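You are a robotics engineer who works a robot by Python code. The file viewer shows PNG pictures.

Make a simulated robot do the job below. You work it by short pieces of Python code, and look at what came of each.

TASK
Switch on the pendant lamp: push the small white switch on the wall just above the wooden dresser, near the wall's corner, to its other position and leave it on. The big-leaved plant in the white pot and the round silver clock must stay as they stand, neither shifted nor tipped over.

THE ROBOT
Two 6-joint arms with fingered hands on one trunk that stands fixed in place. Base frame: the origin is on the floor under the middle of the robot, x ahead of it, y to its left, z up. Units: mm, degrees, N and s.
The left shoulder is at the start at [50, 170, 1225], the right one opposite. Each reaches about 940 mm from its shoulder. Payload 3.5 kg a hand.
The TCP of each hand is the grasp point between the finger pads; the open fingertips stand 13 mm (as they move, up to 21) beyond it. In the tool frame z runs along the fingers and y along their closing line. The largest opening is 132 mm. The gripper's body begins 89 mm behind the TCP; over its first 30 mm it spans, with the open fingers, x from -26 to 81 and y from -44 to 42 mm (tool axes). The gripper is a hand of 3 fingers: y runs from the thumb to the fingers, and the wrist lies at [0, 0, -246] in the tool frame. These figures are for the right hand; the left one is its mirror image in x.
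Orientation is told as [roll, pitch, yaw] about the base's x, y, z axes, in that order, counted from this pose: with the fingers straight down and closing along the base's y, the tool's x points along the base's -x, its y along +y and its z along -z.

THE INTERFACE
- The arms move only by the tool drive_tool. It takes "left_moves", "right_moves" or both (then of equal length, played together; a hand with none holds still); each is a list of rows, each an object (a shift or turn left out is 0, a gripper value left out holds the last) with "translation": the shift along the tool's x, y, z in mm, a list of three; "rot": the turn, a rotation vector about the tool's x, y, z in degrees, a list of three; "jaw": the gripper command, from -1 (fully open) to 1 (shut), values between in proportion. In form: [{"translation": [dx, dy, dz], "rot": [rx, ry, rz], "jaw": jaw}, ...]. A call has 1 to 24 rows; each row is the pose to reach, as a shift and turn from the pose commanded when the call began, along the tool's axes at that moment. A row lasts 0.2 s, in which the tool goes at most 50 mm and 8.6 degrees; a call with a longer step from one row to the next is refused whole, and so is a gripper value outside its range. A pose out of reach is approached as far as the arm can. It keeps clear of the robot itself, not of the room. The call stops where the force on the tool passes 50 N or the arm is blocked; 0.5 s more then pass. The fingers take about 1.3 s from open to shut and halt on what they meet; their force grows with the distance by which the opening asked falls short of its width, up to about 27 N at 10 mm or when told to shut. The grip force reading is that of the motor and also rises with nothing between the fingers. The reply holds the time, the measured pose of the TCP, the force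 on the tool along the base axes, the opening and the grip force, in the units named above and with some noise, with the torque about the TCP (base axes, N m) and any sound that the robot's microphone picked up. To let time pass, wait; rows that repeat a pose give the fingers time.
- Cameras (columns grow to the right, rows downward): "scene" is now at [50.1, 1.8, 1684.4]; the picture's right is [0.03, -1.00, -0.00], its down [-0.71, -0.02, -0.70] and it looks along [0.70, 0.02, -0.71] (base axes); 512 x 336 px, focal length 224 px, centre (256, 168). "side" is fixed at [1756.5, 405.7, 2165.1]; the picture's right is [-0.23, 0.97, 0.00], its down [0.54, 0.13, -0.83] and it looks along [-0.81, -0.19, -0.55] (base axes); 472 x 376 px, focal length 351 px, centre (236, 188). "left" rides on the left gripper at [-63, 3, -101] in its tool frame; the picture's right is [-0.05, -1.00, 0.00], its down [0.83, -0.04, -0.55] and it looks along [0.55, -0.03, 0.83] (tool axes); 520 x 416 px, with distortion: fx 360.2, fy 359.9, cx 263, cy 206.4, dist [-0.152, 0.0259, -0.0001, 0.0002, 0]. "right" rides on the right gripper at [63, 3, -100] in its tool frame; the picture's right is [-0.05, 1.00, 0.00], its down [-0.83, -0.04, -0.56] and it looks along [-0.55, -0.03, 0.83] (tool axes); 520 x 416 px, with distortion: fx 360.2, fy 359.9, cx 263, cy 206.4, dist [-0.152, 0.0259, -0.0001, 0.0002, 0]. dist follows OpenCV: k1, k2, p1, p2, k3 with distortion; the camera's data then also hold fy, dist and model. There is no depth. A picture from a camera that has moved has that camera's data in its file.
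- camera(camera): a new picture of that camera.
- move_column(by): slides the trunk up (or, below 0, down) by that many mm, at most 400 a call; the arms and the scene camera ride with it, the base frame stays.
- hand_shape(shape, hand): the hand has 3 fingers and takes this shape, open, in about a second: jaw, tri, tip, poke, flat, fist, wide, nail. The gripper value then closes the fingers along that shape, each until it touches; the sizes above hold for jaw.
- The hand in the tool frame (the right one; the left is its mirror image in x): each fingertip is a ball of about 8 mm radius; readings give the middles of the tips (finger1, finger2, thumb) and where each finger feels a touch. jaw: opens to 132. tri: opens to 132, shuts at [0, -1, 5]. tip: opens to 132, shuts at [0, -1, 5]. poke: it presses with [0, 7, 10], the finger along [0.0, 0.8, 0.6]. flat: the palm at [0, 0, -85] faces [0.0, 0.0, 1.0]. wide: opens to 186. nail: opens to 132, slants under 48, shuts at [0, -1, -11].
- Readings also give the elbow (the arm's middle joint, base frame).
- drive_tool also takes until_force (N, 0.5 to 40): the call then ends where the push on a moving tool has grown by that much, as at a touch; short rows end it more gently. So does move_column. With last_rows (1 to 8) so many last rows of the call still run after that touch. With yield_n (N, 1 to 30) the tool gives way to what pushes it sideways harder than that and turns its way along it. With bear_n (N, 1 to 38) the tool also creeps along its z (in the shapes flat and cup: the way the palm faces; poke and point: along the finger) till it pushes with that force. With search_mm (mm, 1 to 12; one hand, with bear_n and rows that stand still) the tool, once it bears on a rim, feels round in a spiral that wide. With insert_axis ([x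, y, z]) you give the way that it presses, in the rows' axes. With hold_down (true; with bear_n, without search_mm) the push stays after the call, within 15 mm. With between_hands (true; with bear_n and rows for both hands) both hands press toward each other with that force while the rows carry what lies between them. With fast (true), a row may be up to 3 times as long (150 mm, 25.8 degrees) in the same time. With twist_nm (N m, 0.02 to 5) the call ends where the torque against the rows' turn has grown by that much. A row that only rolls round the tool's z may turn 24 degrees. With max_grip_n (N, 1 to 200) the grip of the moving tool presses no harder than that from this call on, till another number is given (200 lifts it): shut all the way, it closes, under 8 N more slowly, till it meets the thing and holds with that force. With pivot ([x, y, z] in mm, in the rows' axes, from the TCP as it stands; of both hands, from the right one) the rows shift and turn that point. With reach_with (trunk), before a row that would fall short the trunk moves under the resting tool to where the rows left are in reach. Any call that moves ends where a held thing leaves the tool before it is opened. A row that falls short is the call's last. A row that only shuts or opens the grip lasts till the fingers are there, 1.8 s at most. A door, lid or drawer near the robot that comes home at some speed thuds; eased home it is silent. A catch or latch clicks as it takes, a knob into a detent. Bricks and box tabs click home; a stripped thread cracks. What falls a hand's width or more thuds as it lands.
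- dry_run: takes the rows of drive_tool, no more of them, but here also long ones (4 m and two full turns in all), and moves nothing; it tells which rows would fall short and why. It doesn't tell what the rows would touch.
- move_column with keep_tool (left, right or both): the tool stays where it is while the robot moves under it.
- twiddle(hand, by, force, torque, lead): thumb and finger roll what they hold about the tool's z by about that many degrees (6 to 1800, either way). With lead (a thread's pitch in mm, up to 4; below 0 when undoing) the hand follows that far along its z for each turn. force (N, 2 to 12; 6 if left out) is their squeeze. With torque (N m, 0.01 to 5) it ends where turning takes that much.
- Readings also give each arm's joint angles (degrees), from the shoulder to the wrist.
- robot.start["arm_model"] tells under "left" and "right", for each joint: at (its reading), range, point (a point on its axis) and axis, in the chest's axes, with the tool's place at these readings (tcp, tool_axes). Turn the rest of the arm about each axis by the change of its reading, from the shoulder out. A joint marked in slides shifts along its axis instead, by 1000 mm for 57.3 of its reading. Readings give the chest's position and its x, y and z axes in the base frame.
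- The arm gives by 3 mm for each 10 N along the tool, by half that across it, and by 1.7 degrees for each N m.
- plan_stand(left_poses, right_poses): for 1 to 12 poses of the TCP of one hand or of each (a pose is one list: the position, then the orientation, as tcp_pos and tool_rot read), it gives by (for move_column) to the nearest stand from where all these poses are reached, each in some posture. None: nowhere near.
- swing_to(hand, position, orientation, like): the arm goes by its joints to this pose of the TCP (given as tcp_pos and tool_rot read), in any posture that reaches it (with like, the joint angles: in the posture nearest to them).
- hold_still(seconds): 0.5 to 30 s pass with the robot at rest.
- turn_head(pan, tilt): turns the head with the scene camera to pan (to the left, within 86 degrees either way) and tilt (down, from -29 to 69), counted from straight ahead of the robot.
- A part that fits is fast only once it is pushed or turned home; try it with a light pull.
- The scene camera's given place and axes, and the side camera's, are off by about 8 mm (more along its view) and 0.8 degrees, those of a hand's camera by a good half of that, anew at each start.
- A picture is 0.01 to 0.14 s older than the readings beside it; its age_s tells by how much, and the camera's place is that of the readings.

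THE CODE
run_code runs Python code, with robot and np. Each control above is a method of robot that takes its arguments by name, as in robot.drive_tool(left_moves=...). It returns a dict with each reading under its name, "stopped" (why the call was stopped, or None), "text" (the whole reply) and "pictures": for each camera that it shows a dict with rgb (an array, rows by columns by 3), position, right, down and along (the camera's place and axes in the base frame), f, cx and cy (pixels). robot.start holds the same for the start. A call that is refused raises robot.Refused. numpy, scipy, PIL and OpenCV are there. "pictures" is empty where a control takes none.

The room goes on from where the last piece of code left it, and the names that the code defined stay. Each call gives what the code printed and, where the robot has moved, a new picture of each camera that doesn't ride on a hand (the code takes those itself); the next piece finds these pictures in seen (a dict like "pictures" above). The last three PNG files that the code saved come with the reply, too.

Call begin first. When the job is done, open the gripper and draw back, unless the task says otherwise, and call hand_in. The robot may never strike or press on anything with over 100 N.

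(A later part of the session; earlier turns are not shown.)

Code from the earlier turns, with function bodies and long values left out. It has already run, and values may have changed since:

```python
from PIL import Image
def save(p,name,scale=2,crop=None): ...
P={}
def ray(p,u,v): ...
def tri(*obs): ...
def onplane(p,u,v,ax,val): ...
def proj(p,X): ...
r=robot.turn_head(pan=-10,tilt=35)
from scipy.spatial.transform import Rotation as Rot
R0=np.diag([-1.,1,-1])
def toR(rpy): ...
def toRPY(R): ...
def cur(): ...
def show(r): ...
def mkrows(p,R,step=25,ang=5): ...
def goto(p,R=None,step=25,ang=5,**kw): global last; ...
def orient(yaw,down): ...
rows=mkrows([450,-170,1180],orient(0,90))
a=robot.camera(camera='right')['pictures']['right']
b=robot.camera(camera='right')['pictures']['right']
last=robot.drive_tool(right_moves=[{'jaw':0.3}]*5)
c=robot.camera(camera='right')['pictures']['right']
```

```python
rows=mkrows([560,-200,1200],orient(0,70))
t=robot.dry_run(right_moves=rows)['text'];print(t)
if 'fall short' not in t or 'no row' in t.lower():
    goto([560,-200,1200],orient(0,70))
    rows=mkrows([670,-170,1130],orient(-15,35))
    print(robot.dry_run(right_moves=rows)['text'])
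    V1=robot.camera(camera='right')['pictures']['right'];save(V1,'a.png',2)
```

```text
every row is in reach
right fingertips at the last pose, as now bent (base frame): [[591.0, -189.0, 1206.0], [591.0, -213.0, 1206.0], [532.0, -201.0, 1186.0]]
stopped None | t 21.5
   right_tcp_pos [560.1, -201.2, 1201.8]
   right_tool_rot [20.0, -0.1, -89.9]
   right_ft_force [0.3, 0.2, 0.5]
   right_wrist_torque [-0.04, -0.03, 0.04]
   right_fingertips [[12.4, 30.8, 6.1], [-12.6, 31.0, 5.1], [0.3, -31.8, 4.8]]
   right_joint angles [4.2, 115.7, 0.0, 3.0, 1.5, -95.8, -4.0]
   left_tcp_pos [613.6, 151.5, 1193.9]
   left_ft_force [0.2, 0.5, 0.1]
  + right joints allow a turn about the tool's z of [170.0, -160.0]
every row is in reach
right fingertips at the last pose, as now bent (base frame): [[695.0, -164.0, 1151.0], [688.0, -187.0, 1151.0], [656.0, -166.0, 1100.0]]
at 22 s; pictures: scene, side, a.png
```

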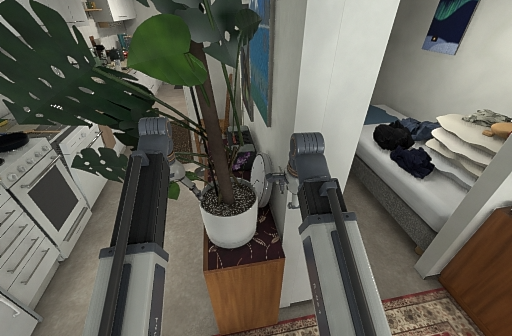

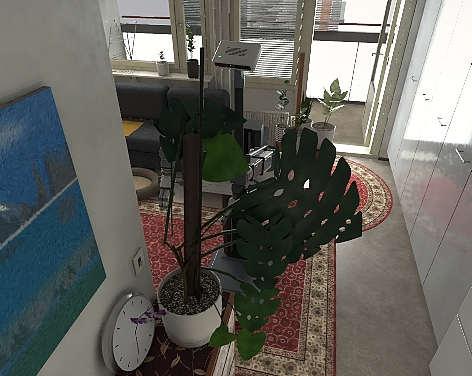

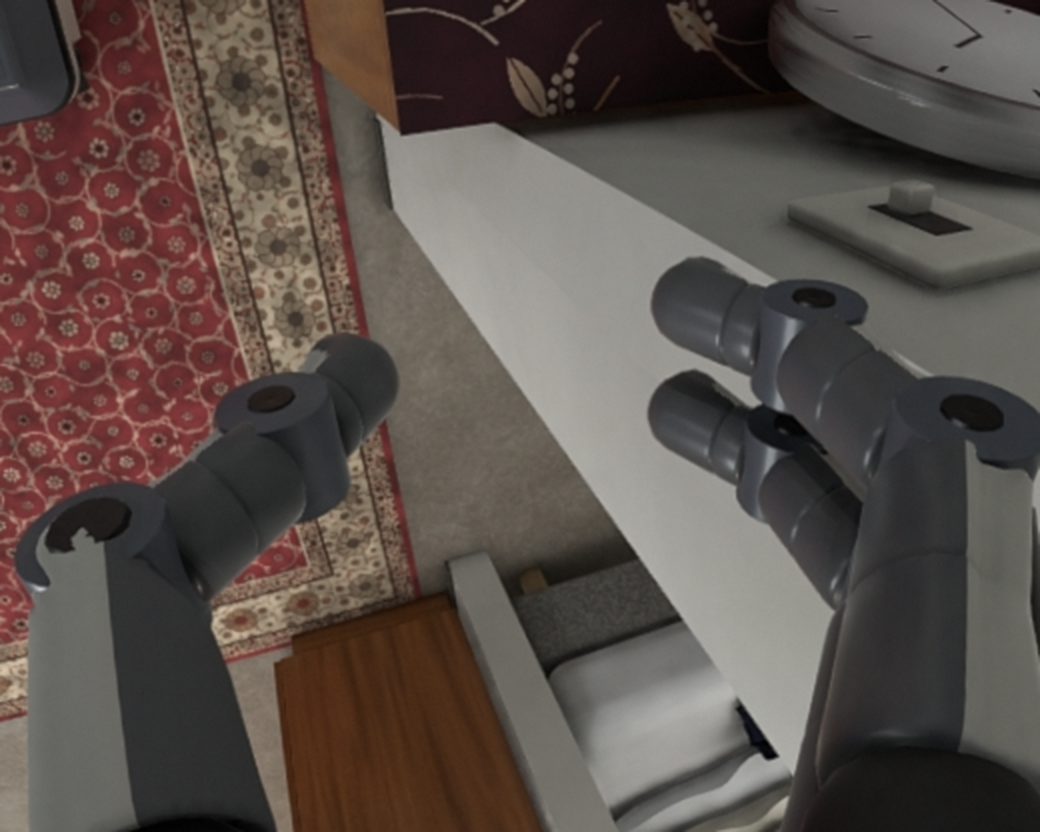

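```python
goto([670,-170,1130],orient(-15,35))
robot.hold_still(seconds=0.5)
V2=robot.camera(camera='right')['pictures']['right'];save(V2,'a.png',2)
save(V1,'b.png',6,(380,60,520,170))
```

```text
stopped None | t 23.5
   right_tcp_pos [670.6, -170.3, 1128.4]
   right_tool_rot [55.1, -0.1, -105.0]
   right_ft_force [0.0, -0.5, -0.2]
   right_wrist_torque [-0.03, 0.02, 0.01]
   right_fingertips [[12.4, 30.8, 6.1], [-12.6, 31.0, 5.1], [0.3, -31.8, 4.8]]
   right_joint angles [-7.2, 95.5, 0.0, 0.5, -25.9, -45.4, 31.8]
   left_tcp_pos [613.7, 151.6, 1193.9]
   left_ft_force [-0.1, -0.3, 0.1]
  + right joints allow a turn about the tool's z of [140.0, -200.0]
at 24 s; pictures: scene, side, a.png, b.png
```

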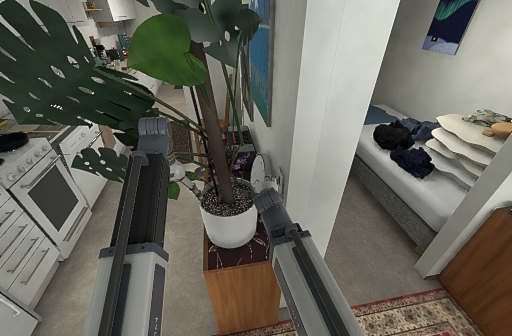

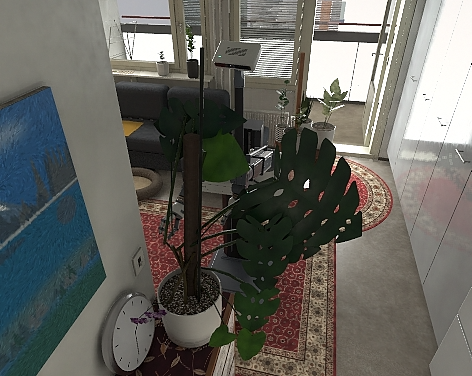

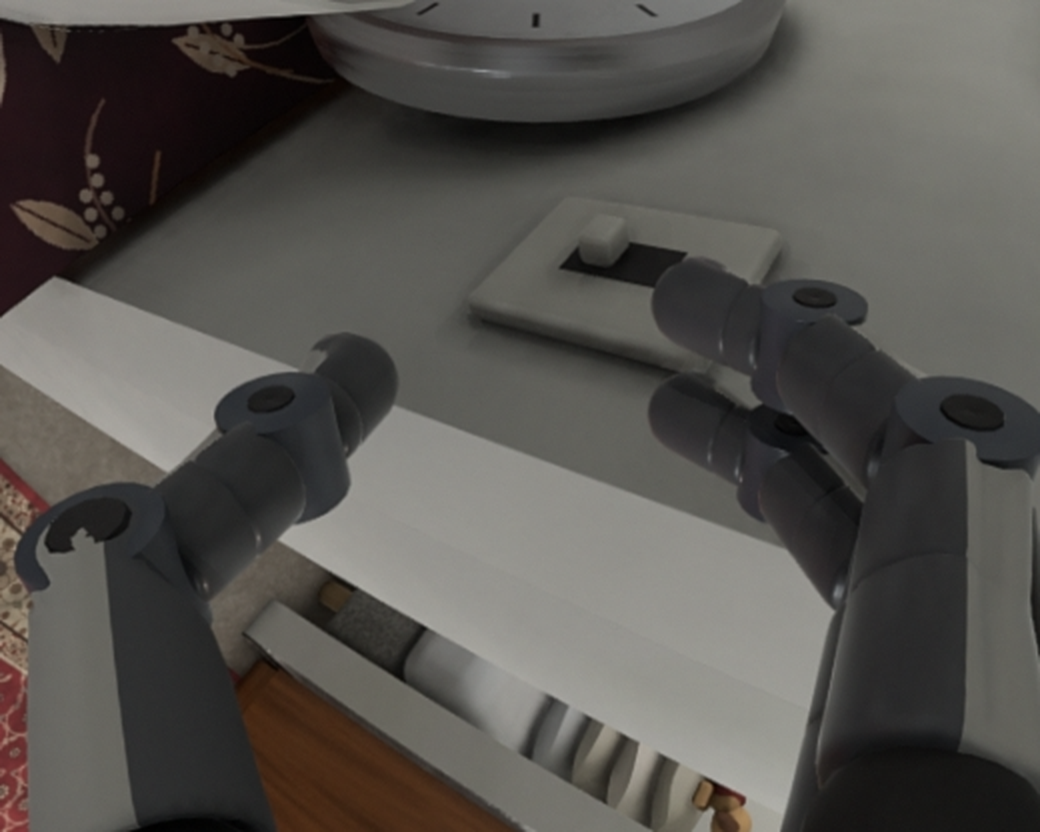

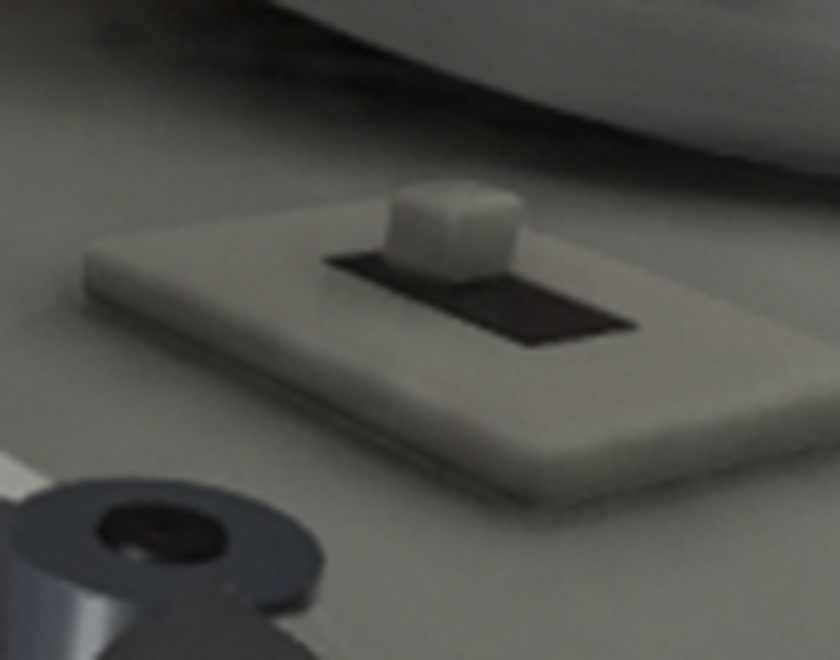

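```python
goto([725,-170,1110],orient(-15,20))
last=robot.hold_still(seconds=0.5)
V3=robot.camera(camera='right')['pictures']['right'];save(V3,'a.png',2)
save(V2,'b.png',6,(225,85,405,205))
print(proj(V3,[811,-247,1086]))
print('slot c1',tri((V1,380+325/6,60+262/6),(V2,560/2,268/2)))
print('slot c3',tri((V1,380+636/6,60+326/6),(V2,688/2,252/2)))
print('plate',tri((V1,380+85/6,60+258/6),(V2,470/2,298/2)))
```

```text
stopped None | t 25.7
   right_tcp_pos [724.5, -168.7, 1111.3]
   right_tool_rot [69.7, 0.2, -105.1]
   right_ft_force [0.8, 0.1, 0.3]
   right_wrist_torque [0.0, 0.02, 0.01]
   right_fingertips [[12.4, 30.8, 6.1], [-12.6, 31.0, 5.1], [0.3, -31.8, 4.8]]
   right_joint angles [-7.7, 86.2, 0.0, 2.0, -51.6, -27.5, 56.7]
   left_tcp_pos [613.7, 151.6, 1194.0]
   left_ft_force [0.2, 0.3, 0.1]
  + right joints allow a turn about the tool's z of [110.0, -230.0]
(np.float64(286.0), np.float64(177.6))
slot c1 (array([ 783.2, -242.6, 1050.2]), [1.3, 1.3])
slot c3 (array([ 805.8, -241.8, 1091.6]), [1.3, 1.3])
plate (array([ 761.2, -248.2, 1020.7]), [2.2, 2.2])
at 26 s; pictures: scene, side, a.png, b.png
```

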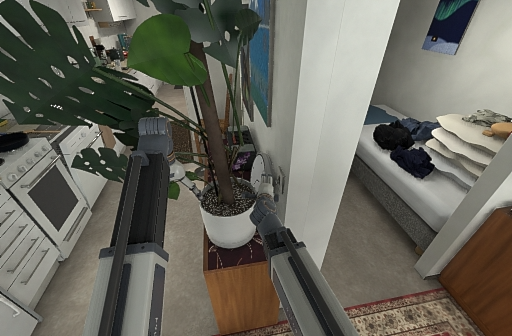

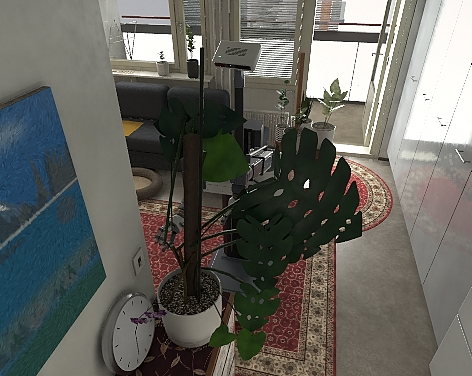

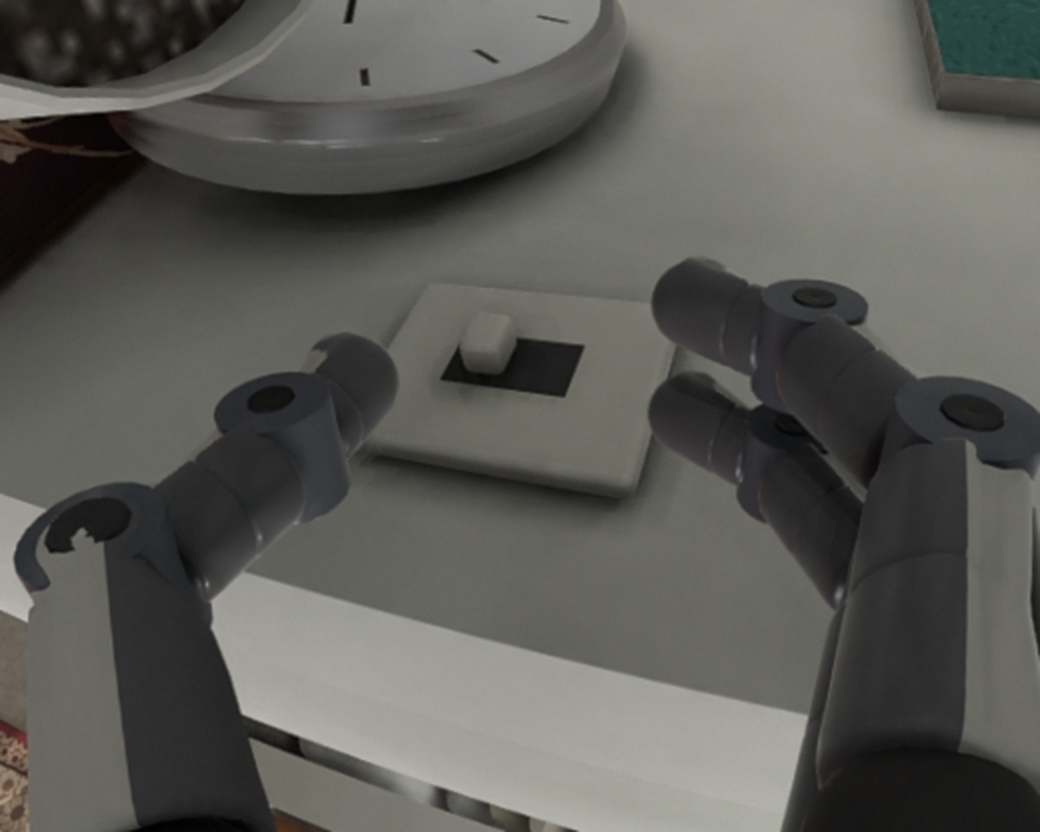

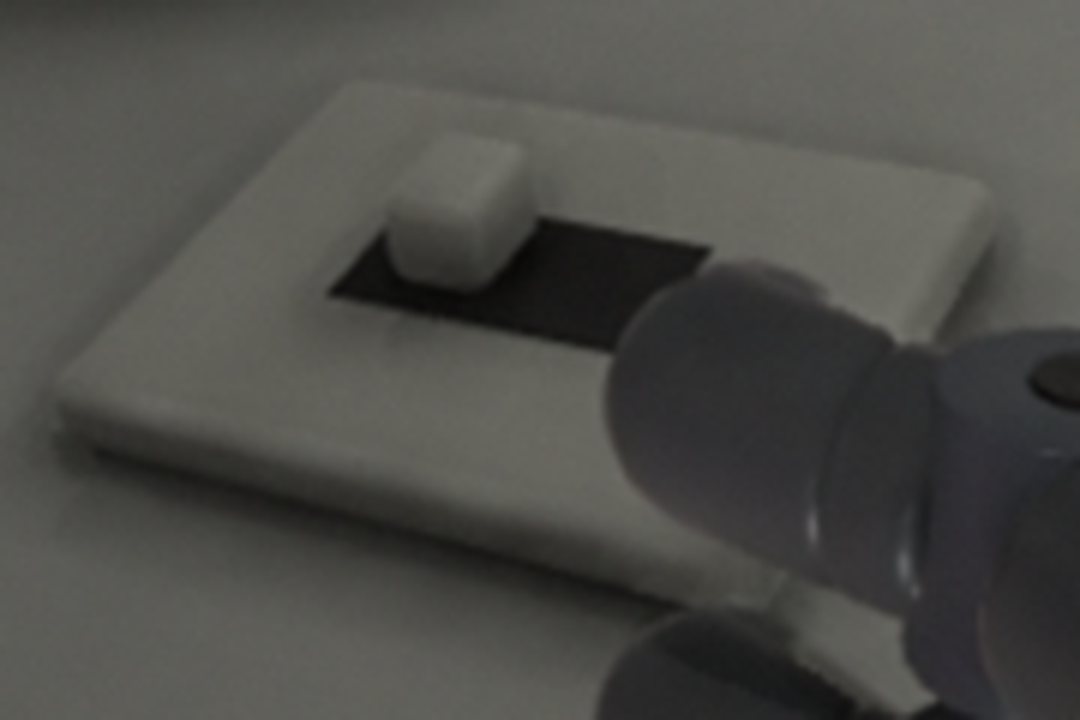

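```python
save(V3,'a.png',8,(180,130,340,260))
v1=lambda a,b:(V1,380+a/6-.5,60+b/6-.5)
v2=lambda a,b:(V2,225+a/6-.5,85+b/6-.5)
v3=lambda a,b:(V3,a/2-.5,b/2-.5)
print('c1',tri(v1(325,262),v2(328,294),v3(441,378)))
print('c2',tri(v1(533,347),v3(565,396)))
print('c3',tri(v1(636,326),v2(714,248),v3(584,345)))
print('knob top centre',tri(v1(457,195),v2(457,175),v3(487,332)))
print('knob top far-up',tri(v1(520,197),v2(522,148),v3(514,317)))
print('knob top near-up',tri(v1(452,213),v2(478,212),v3(497,351)))
print('knob top near-low',tri(v1(392,195),v2(390,203),v3(462,346)))
for n,X in [('thumb',last['right_fingertips'][2]),('f1',last['right_fingertips'][0]),('f2',last['right_fingertips'][1])]:
    p,R=cur();print(n,2*np.array(proj(V3,p+R@X)))
print(V3['position'])
for z in (970,990,1010):
    print(z,[onplane(V3,u/2,v/2,2,z) for u,v in [(10,108),(130,103),(230,80),(290,30)]], [onplane(P['scene'],u/3,v/3,2,z) for u,v in [(797,510),(885,455),(712,455),(797,398)]])
```

```text
c1 (array([ 787.5, -243.8, 1047.2]), [2.6, 1.1, 2.6])
c2 (array([ 788.1, -243.2, 1088.9]), [2.1, 2.1])
c3 (array([ 809.5, -242.6, 1089.6]), [2.4, 1.3, 2.2])
knob top centre (array([ 796.2, -229.1, 1063. ]), [2.6, 0.9, 2.4])
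knob top far-up (array([ 802.8, -228.1, 1069.3]), [2.6, 0.7, 2.9])
knob top near-up (array([ 789.4, -229.4, 1069.1]), [2.9, 1.2, 2.0])
knob top near-low (array([ 789.8, -230.3, 1056.8]), [3.1, 1.1, 2.5])
thumb [340.8 383.4]
f1 [709.6 299. ]
f2 [700.2 428.2]
[ 651.   -84.2 1149.5]
970 [array([ 759.3, -131.4,  970. ]), array([ 793.5, -148.5,  970. ]), array([ 834.9, -161.6,  970. ]), array([ 873.4, -160.1,  970. ])] [array([744.8, -23. , 970. ]), array([ 871.9, -165.2,  970. ]), array([864.8, 113.3, 970. ]), array([1021.3,  -24.2,  970. ])]
990 [array([ 747.2, -126.2,  990. ]), array([ 777.6, -141.4,  990. ]), array([ 814.5, -153. ,  990. ]), array([ 848.6, -151.6,  990. ])] [array([725.3, -22.3, 990. ]), array([ 848.9, -160.5,  990. ]), array([842. , 110.2, 990. ]), array([994.1, -23.5, 990. ])]
1010 [array([ 735.1, -120.9, 1010. ]), array([ 761.8, -134.2, 1010. ]), array([ 794. , -144.3, 1010. ]), array([ 823.9, -143.2, 1010. ])] [array([ 705.9,  -21.6, 1010. ]), array([ 825.9, -155.8, 1010. ]), array([ 819.2,  107.1, 1010. ]), array([ 966.9,  -22.8, 1010. ])]
at 26 s; pictures: a.png
```

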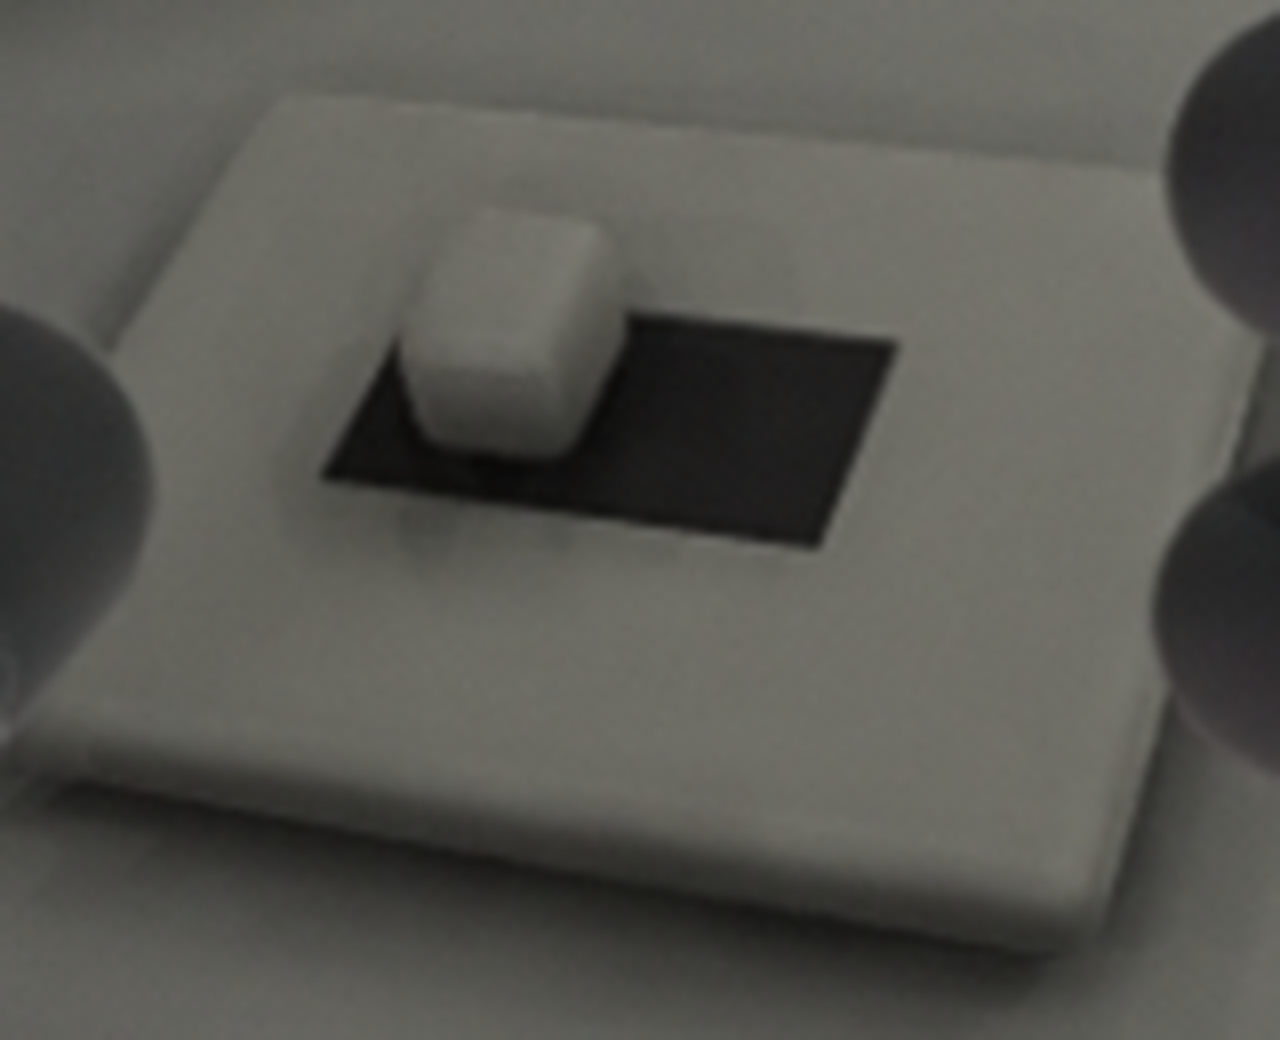

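```python
S0,D0=P['scene'],P['side']
print('stem node',tri((S0,865/3,292/3),(D0,495/3,728/3)))
print('stem fork',tri((S0,812/3,372/3),(D0,548/3,808/3)))
tips=np.array(last['right_fingertips'])
for yaw,down,roll in [(-33,12,25),(-35,12,30),(-35,15,30),(-38,10,25),(-30,15,30)]:
    R=orient(yaw,down)@Rot.from_euler('z',-roll,degrees=True).as_matrix()
    th=np.array([797,-233,1040.]);p=th-R@tips[2]
    f=lambda X:(p+R@np.array(X,float)).round(0)
    print(yaw,down,roll,'tcp',p.round(0),'f1',f(tips[0]),'f2',f(tips[1]),'\n   thumbj',f([0,-45,-12]),f([0,-60,-40]),'f2j',f([-12,45,-12]),'cam',f([63,3,-100]),'body',f([81,-44,-89]),f([81,-44,-119]),f([-28,-44,-89]),'wrist',f([0,0,-246]))
save(robot.camera(camera='scene')['pictures']['scene'],'a.png',6,(190,110,330,270))
save(robot.camera(camera='side')['pictures']['side'],'b.png',6,(110,190,250,350))
```

```text
stem node (array([ 851.5,  -92.8, 1258.6]), [9.8, 9.8])
stem fork (array([ 856.6,  -31. , 1133.4]), [9.3, 9.3])
-33 12 25 tcp [ 805. -223. 1069.] f1 [ 827. -208. 1090.] f2 [ 816. -228. 1101.] 
   thumbj [ 778. -228. 1032.] [ 749. -216. 1024.] f2j [ 808. -215. 1117.] cam [ 751. -118. 1067.] body [ 749. -121. 1015.] [ 725. -105. 1022.] [ 703. -209. 1060.] wrist [ 603.  -92. 1120.]
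-35 12 30 tcp [ 807. -221. 1068.] f1 [ 830. -205. 1087.] f2 [ 819. -224. 1099.] 
   thumbj [ 778. -228. 1032.] [ 749. -217. 1026.] f2j [ 812. -210. 1115.] cam [ 754. -115. 1061.] body [ 750. -122. 1010.] [ 726. -105. 1016.] [ 705. -206. 1063.] wrist [ 610.  -83. 1119.]
-35 15 30 tcp [ 808. -222. 1068.] f1 [ 832. -207. 1086.] f2 [ 822. -226. 1099.] 
   thumbj [ 777. -228. 1033.] [ 748. -216. 1028.] f2j [ 815. -212. 1115.] cam [ 755. -116. 1066.] body [ 749. -121. 1015.] [ 725. -105. 1023.] [ 706. -207. 1068.] wrist [ 613.  -85. 1132.]
-38 10 25 tcp [ 805. -223. 1069.] f1 [ 828. -210. 1091.] f2 [ 815. -228. 1101.] 
   thumbj [ 779. -226. 1031.] [ 751. -213. 1023.] f2j [ 807. -214. 1117.] cam [ 760. -114. 1063.] body [ 760. -118. 1012.] [ 737. -100. 1017.] [ 705. -200. 1057.] wrist [ 614.  -74. 1112.]
-30 15 30 tcp [ 807. -221. 1068.] f1 [ 830. -204. 1086.] f2 [ 821. -223. 1099.] 
   thumbj [ 777. -229. 1033.] [ 747. -221. 1028.] f2j [ 813. -210. 1115.] cam [ 745. -120. 1066.] body [ 739. -126. 1015.] [ 714. -111. 1023.] [ 704. -215. 1068.] wrist [ 601. -102. 1132.]
at 26 s; pictures: a.png, b.png
```

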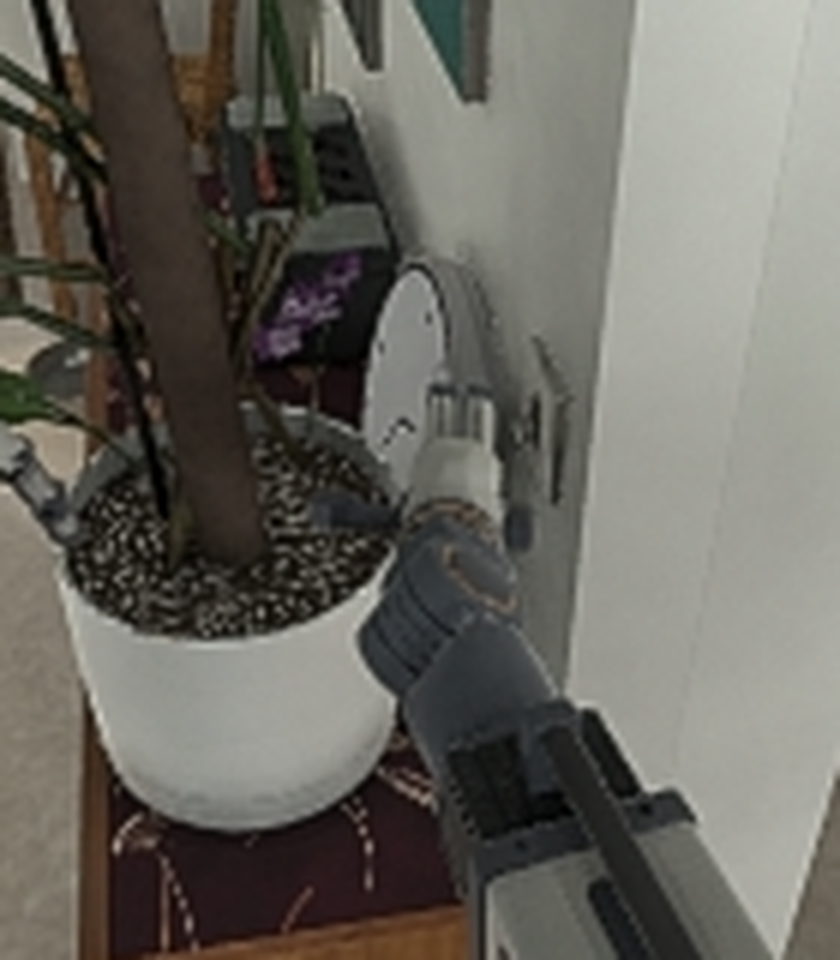

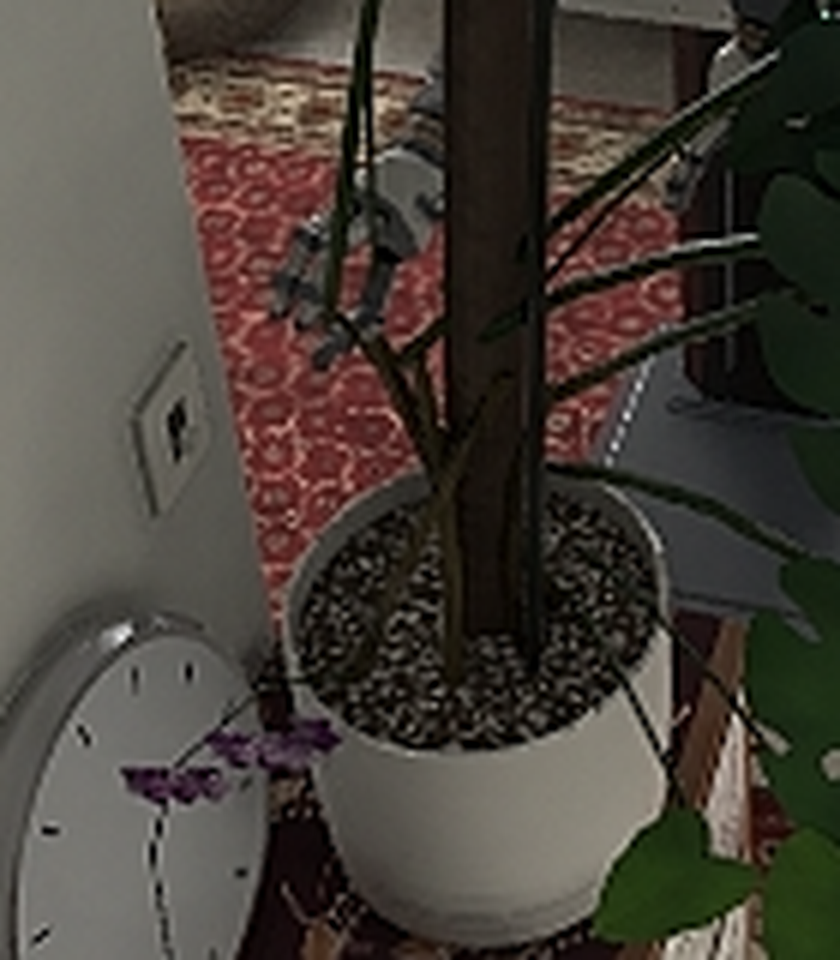

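```python
RW=orient(-35,15)@Rot.from_euler('z',-32,degrees=True).as_matrix()
def thumb():
    p,R=cur(); return (p+R@np.array(last['right_fingertips'][2])).round(1)
def tgo(th,**kw):
    r=goto(np.array(th,float)-RW@tips[2],RW,**kw); print('thumb',thumb()); return r
print(robot.dry_run(right_moves=mkrows(np.array([797,-208,1045.])-RW@tips[2],RW))['text'])
tgo([775,-200,1065],step=8,ang=2.5,until_force=4)
last=robot.hold_still(seconds=0.5)
V4=robot.camera(camera='right')['pictures']['right'];save(V4,'a.png',2)
save(robot.camera(camera='scene')['pictures']['scene'],'b.png',6,(190,110,330,270))
save(robot.camera(camera='side')['pictures']['side'],'c.png',6,(110,190,250,350))
```

```text
every row is in reach
right fingertips at the last pose, as now bent (base frame): [[832.0, -181.0, 1090.0], [823.0, -199.0, 1102.0], [797.0, -209.0, 1045.0]]
stopped None | t 29.4
   right_tcp_pos [786.2, -188.2, 1091.2]
   right_tool_rot [72.9, -30.7, -115.8]
   right_ft_force [-0.2, -0.7, 0.2]
   right_wrist_torque [-0.02, -0.03, 0.02]
   right_fingertips [[12.4, 30.8, 6.1], [-12.6, 31.0, 5.1], [0.3, -31.8, 4.8]]
   right_joint angles [-12.3, 82.4, 0.0, 7.9, -77.1, -46.6, 54.8]
   left_tcp_pos [613.2, 153.4, 1191.2]
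   left_ft_force [1.1, 0.0, -0.5]
  + right joints allow a turn about the tool's z of [110.0, -220.0]
thumb [ 775.  -200.5 1063.7]
at 30 s; pictures: scene, side, a.png, b.png, c.png
```

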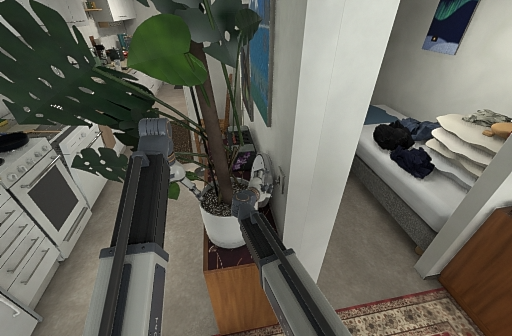

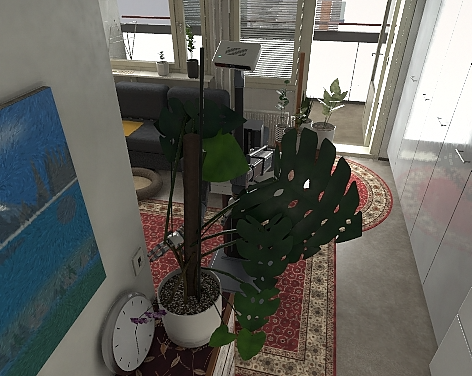

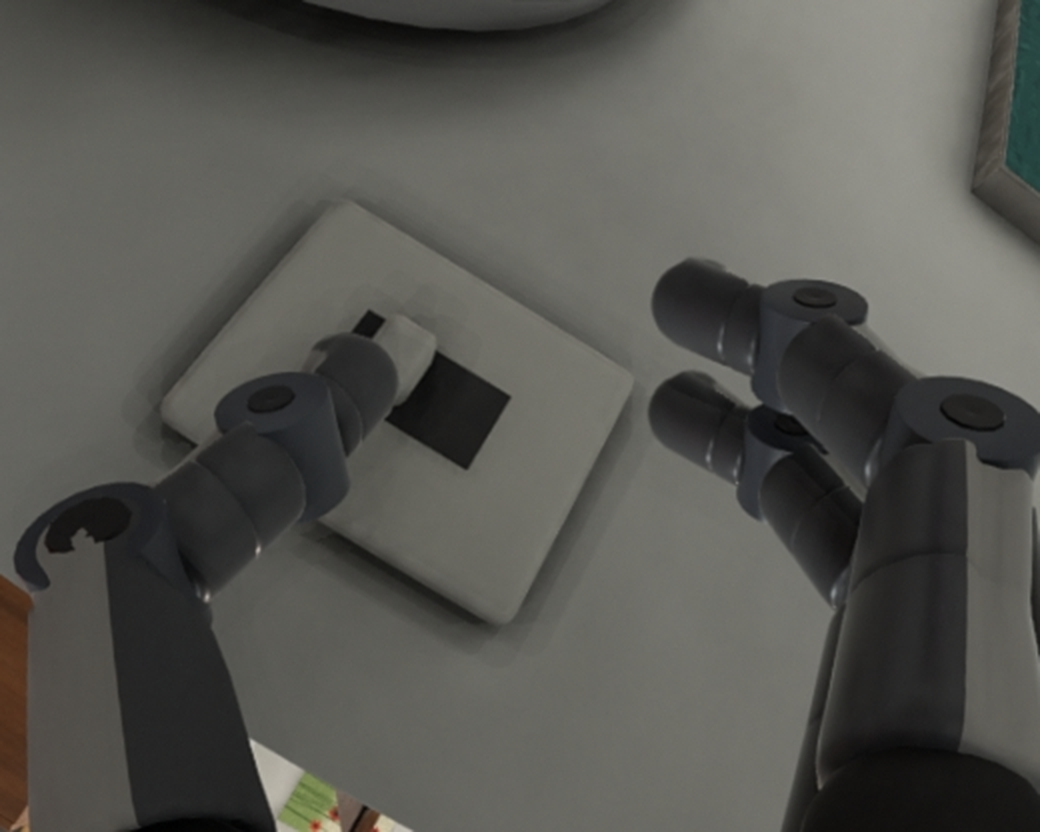

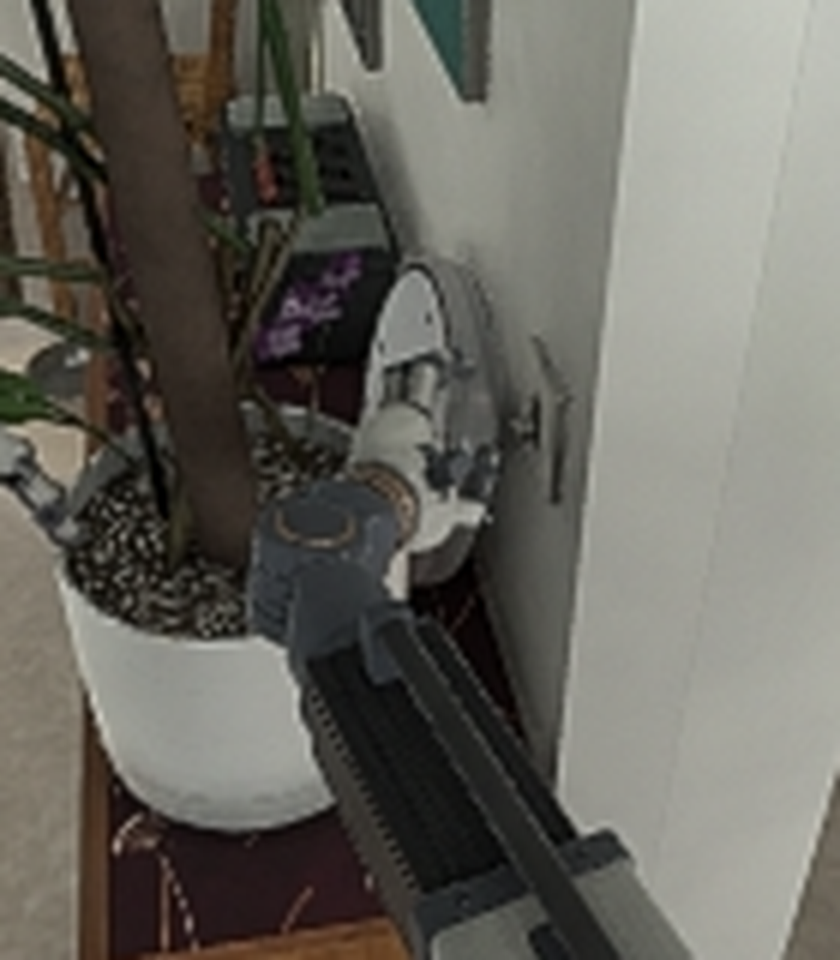

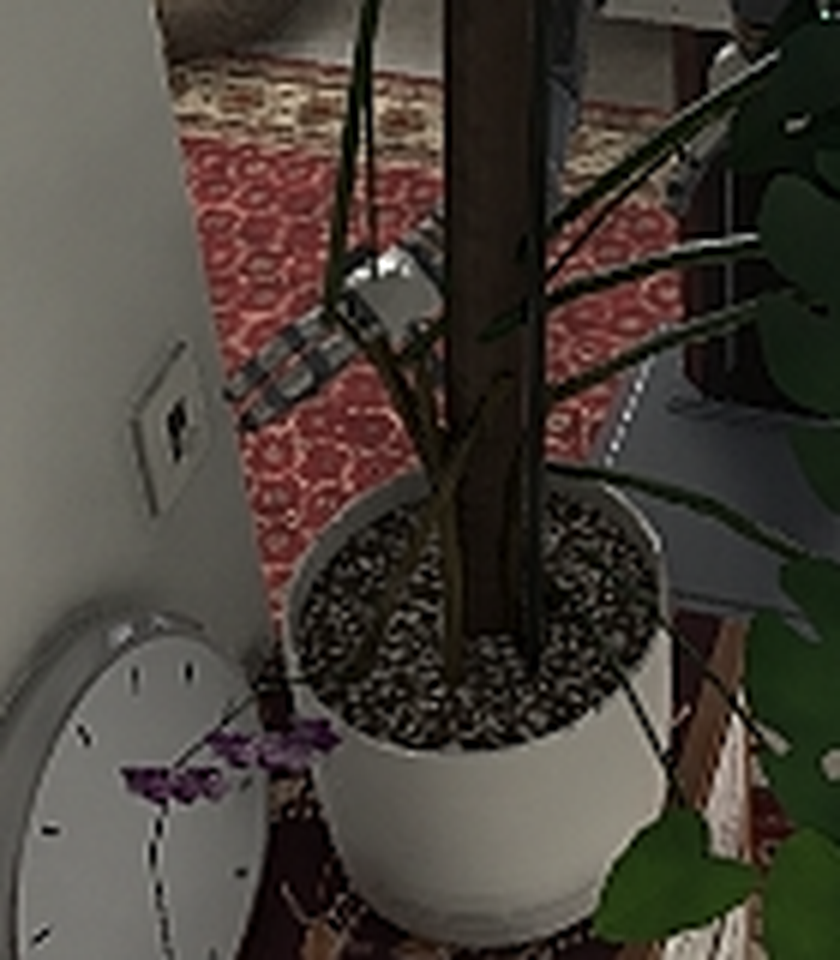

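```python
v3z=lambda a,b:(V3,180+a/8-.5,130+b/8-.5)
v4=lambda a,b:(V4,a/2-.5,b/2-.5)
print('c2',tri(v1(533,347),v3z(820,549),v4(467,470)), tri(v3z(820,549),v4(467,470)))
print('c3',tri(v1(636,326),v2(714,248),v3z(902,342),v4(511,397)), tri(v3z(902,342),v4(511,397)))
tgo([797,-215,1042],step=5,until_force=3)
last=robot.hold_still(seconds=0.5)
V5=robot.camera(camera='right')['pictures']['right'];save(V5,'a.png',2);save(V5,'b.png',6,(130,130,330,290))
print(thumb())
```

```text
c2 (array([ 788.5, -243. , 1089.8]), [3.0, 0.8, 2.2]) (array([ 789.6, -242.6, 1090.8]), [0.7, 0.7])
c3 (array([ 810.6, -242.8, 1089.9]), [3.2, 1.2, 1.5, 2.2]) (array([ 811.7, -241.7, 1090.9]), [0.4, 0.4])
stopped None | t 31.7
   right_tcp_pos [808.3, -203.3, 1070.1]
   right_tool_rot [72.1, -30.9, -116.0]
   right_ft_force [-0.2, 0.1, -0.3]
   right_wrist_torque [-0.01, -0.04, -0.04]
   right_fingertips [[12.4, 30.8, 6.1], [-12.6, 31.0, 5.1], [0.3, -31.8, 4.8]]
   right_joint angles [-10.4, 80.7, 0.0, 9.2, -77.8, -45.0, 55.9]
   left_tcp_pos [613.1, 153.3, 1191.2]
   left_ft_force [0.0, -0.6, -0.2]
  + right joints allow a turn about the tool's z of [110.0, -220.0]
thumb [ 796.6 -215.4 1042.7]
[ 796.3 -215.3 1042.9]
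at 32 s; pictures: scene, side, a.png, b.png
```

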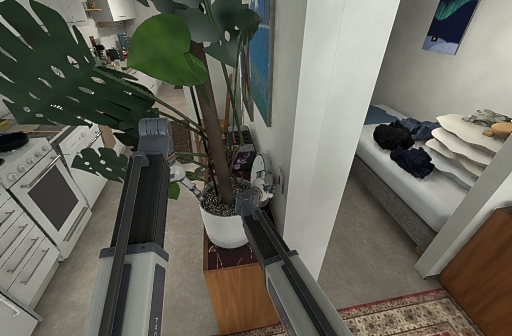

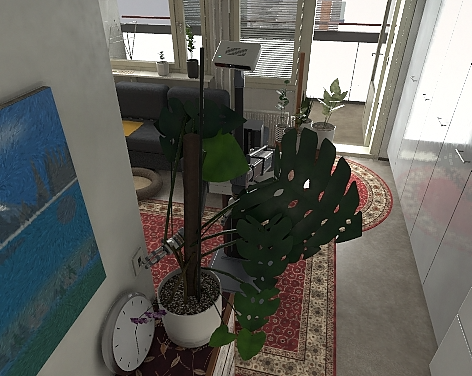

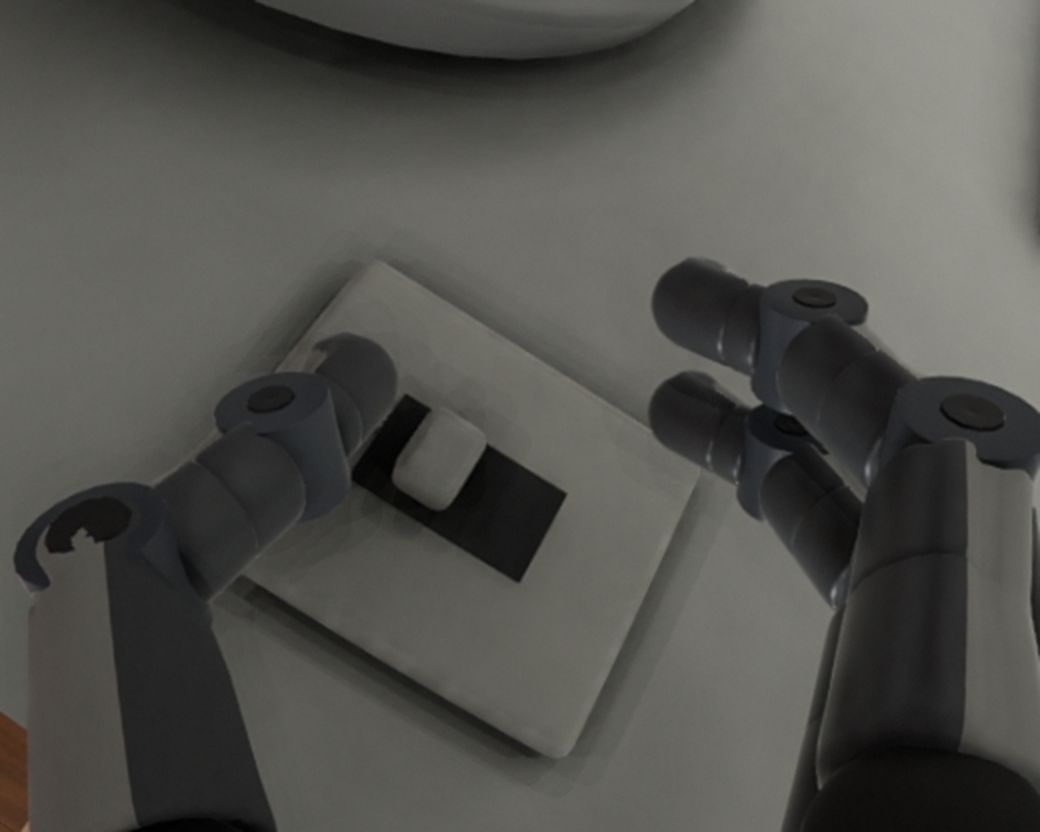

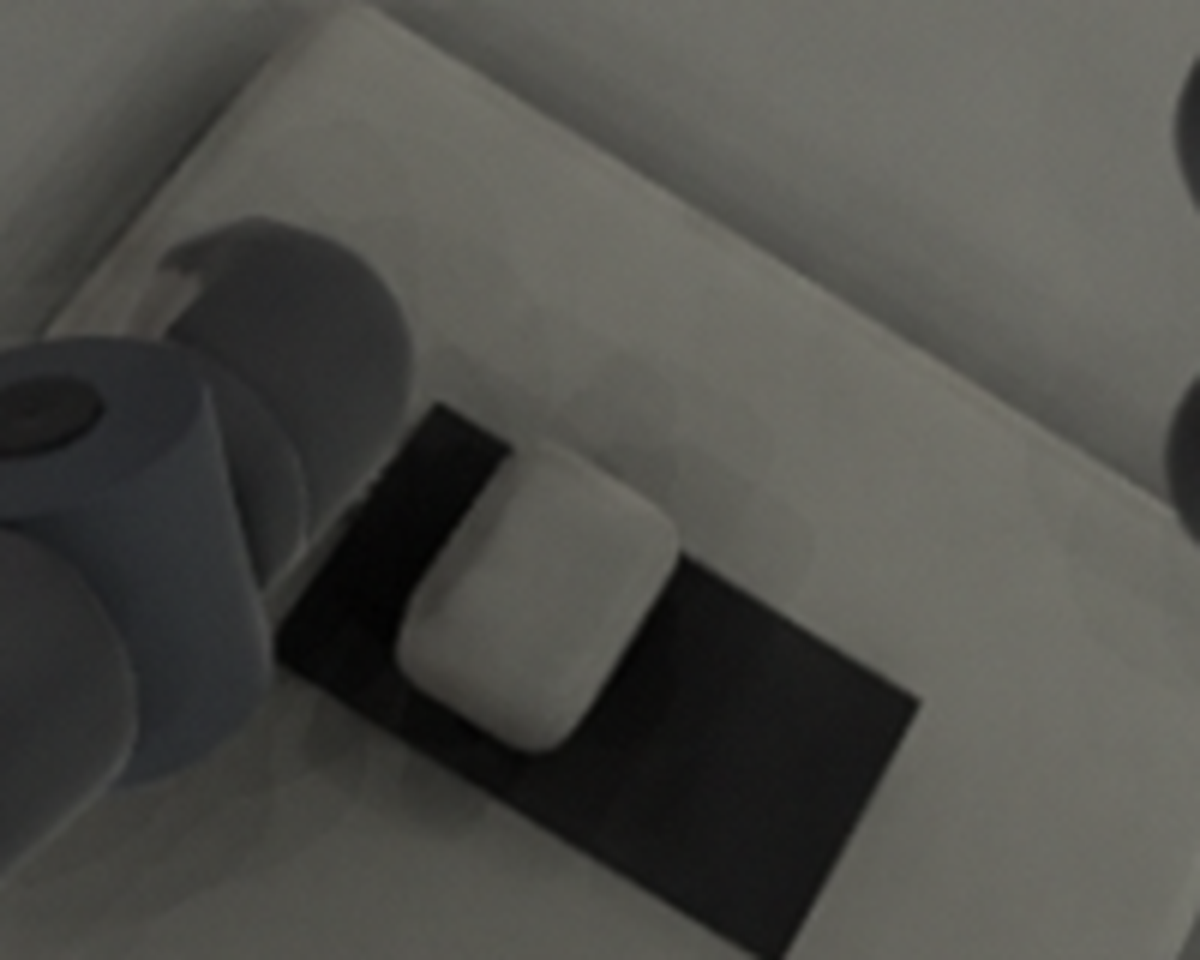

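```python
for n,(a,b) in dict(c1=(353,481),c2=(520,583),c3=(567,494),c4=(407,394)).items(): print(n,onplane(V5,a/2-.5,b/2-.5,1,-242.5))
tgo([800,-226,1040],step=4,until_force=2)
tgo([800,-240,1040],step=1,until_force=1.5)
last=robot.hold_still(seconds=0.5);show(last);print(thumb())
V6=robot.camera(camera='right')['pictures']['right'];save(V6,'a.png',2)
```

```text
c1 [ 790.3 -242.5 1050.7]
c2 [ 790.8 -242.5 1090.6]
c3 [ 813.  -242.5 1090.3]
c4 [ 812.7 -242.5 1049.5]
stopped None | t 33.3
   right_tcp_pos [812.1, -214.1, 1065.4]
   right_tool_rot [72.7, -30.8, -116.2]
   right_ft_force [0.7, 0.2, -0.5]
   right_wrist_torque [0.01, 0.06, -0.02]
   right_fingertips [[12.4, 30.8, 6.1], [-12.6, 31.0, 5.1], [0.3, -31.8, 4.8]]
   right_joint angles [-9.3, 80.2, 0.0, 9.3, -78.8, -43.7, 56.8]
   left_tcp_pos [613.0, 153.3, 1191.3]
   left_ft_force [0.5, 0.0, 0.5]
  + right joints allow a turn about the tool's z of [110.0, -230.0]
thumb [ 800.7 -226.3 1037.9]
stopped stopped in row 10 (right hand): the force on the tool changed by as much as was asked; the commanded pose now lies on the row's line, as far along as the tool got | t 35.7
   right_tcp_pos [811.6, -221.6, 1067.8]
   right_tool_rot [72.6, -30.8, -115.7]
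   right_ft_force [-0.6, -0.8, -0.7]
   right_wrist_torque [0.02, 0.04, -0.03]
   right_fingertips [[12.4, 30.8, 6.1], [-12.6, 31.0, 5.1], [0.3, -31.8, 4.8]]
   right_joint angles [-8.5, 80.5, 0.0, 9.1, -78.4, -42.6, 56.1]
   left_tcp_pos [613.1, 153.2, 1191.3]
   left_ft_force [-0.2, -0.3, 0.5]
  + right_touch [None, None, [-5.5, -35.2, 13.6]]
  + right joints allow a turn about the tool's z of [110.0, -220.0]
  + stopped in row 10 (right hand) the force on the tool changed by as much as was asked; the commanded pose now lies on the row's line, as far along as the tool got
thumb [ 800.2 -233.9 1040.3]
stopped None | t 36.2
   right_tcp_pos [811.6, -221.6, 1067.7]
   right_tool_rot [72.6, -30.8, -115.7]
   right_ft_force [0.4, 0.3, -0.2]
   right_wrist_torque [-0.01, -0.01, 0.0]
   right_fingertips [[12.4, 30.8, 6.1], [-12.6, 31.0, 5.1], [0.3, -31.8, 4.8]]
   right_joint angles [-8.5, 80.4, 0.0, 9.1, -78.5, -42.6, 56.1]
   left_tcp_pos [613.0, 153.2, 1191.3]
   left_ft_force [1.0, -0.4, -0.5]
  + left_mean force [-0.29, 0.52, -0.27]
  + right_mean force [-0.04, 0.41, -0.12]
[ 800.2 -233.9 1040.2]
at 36 s; pictures: scene, side, a.png
```

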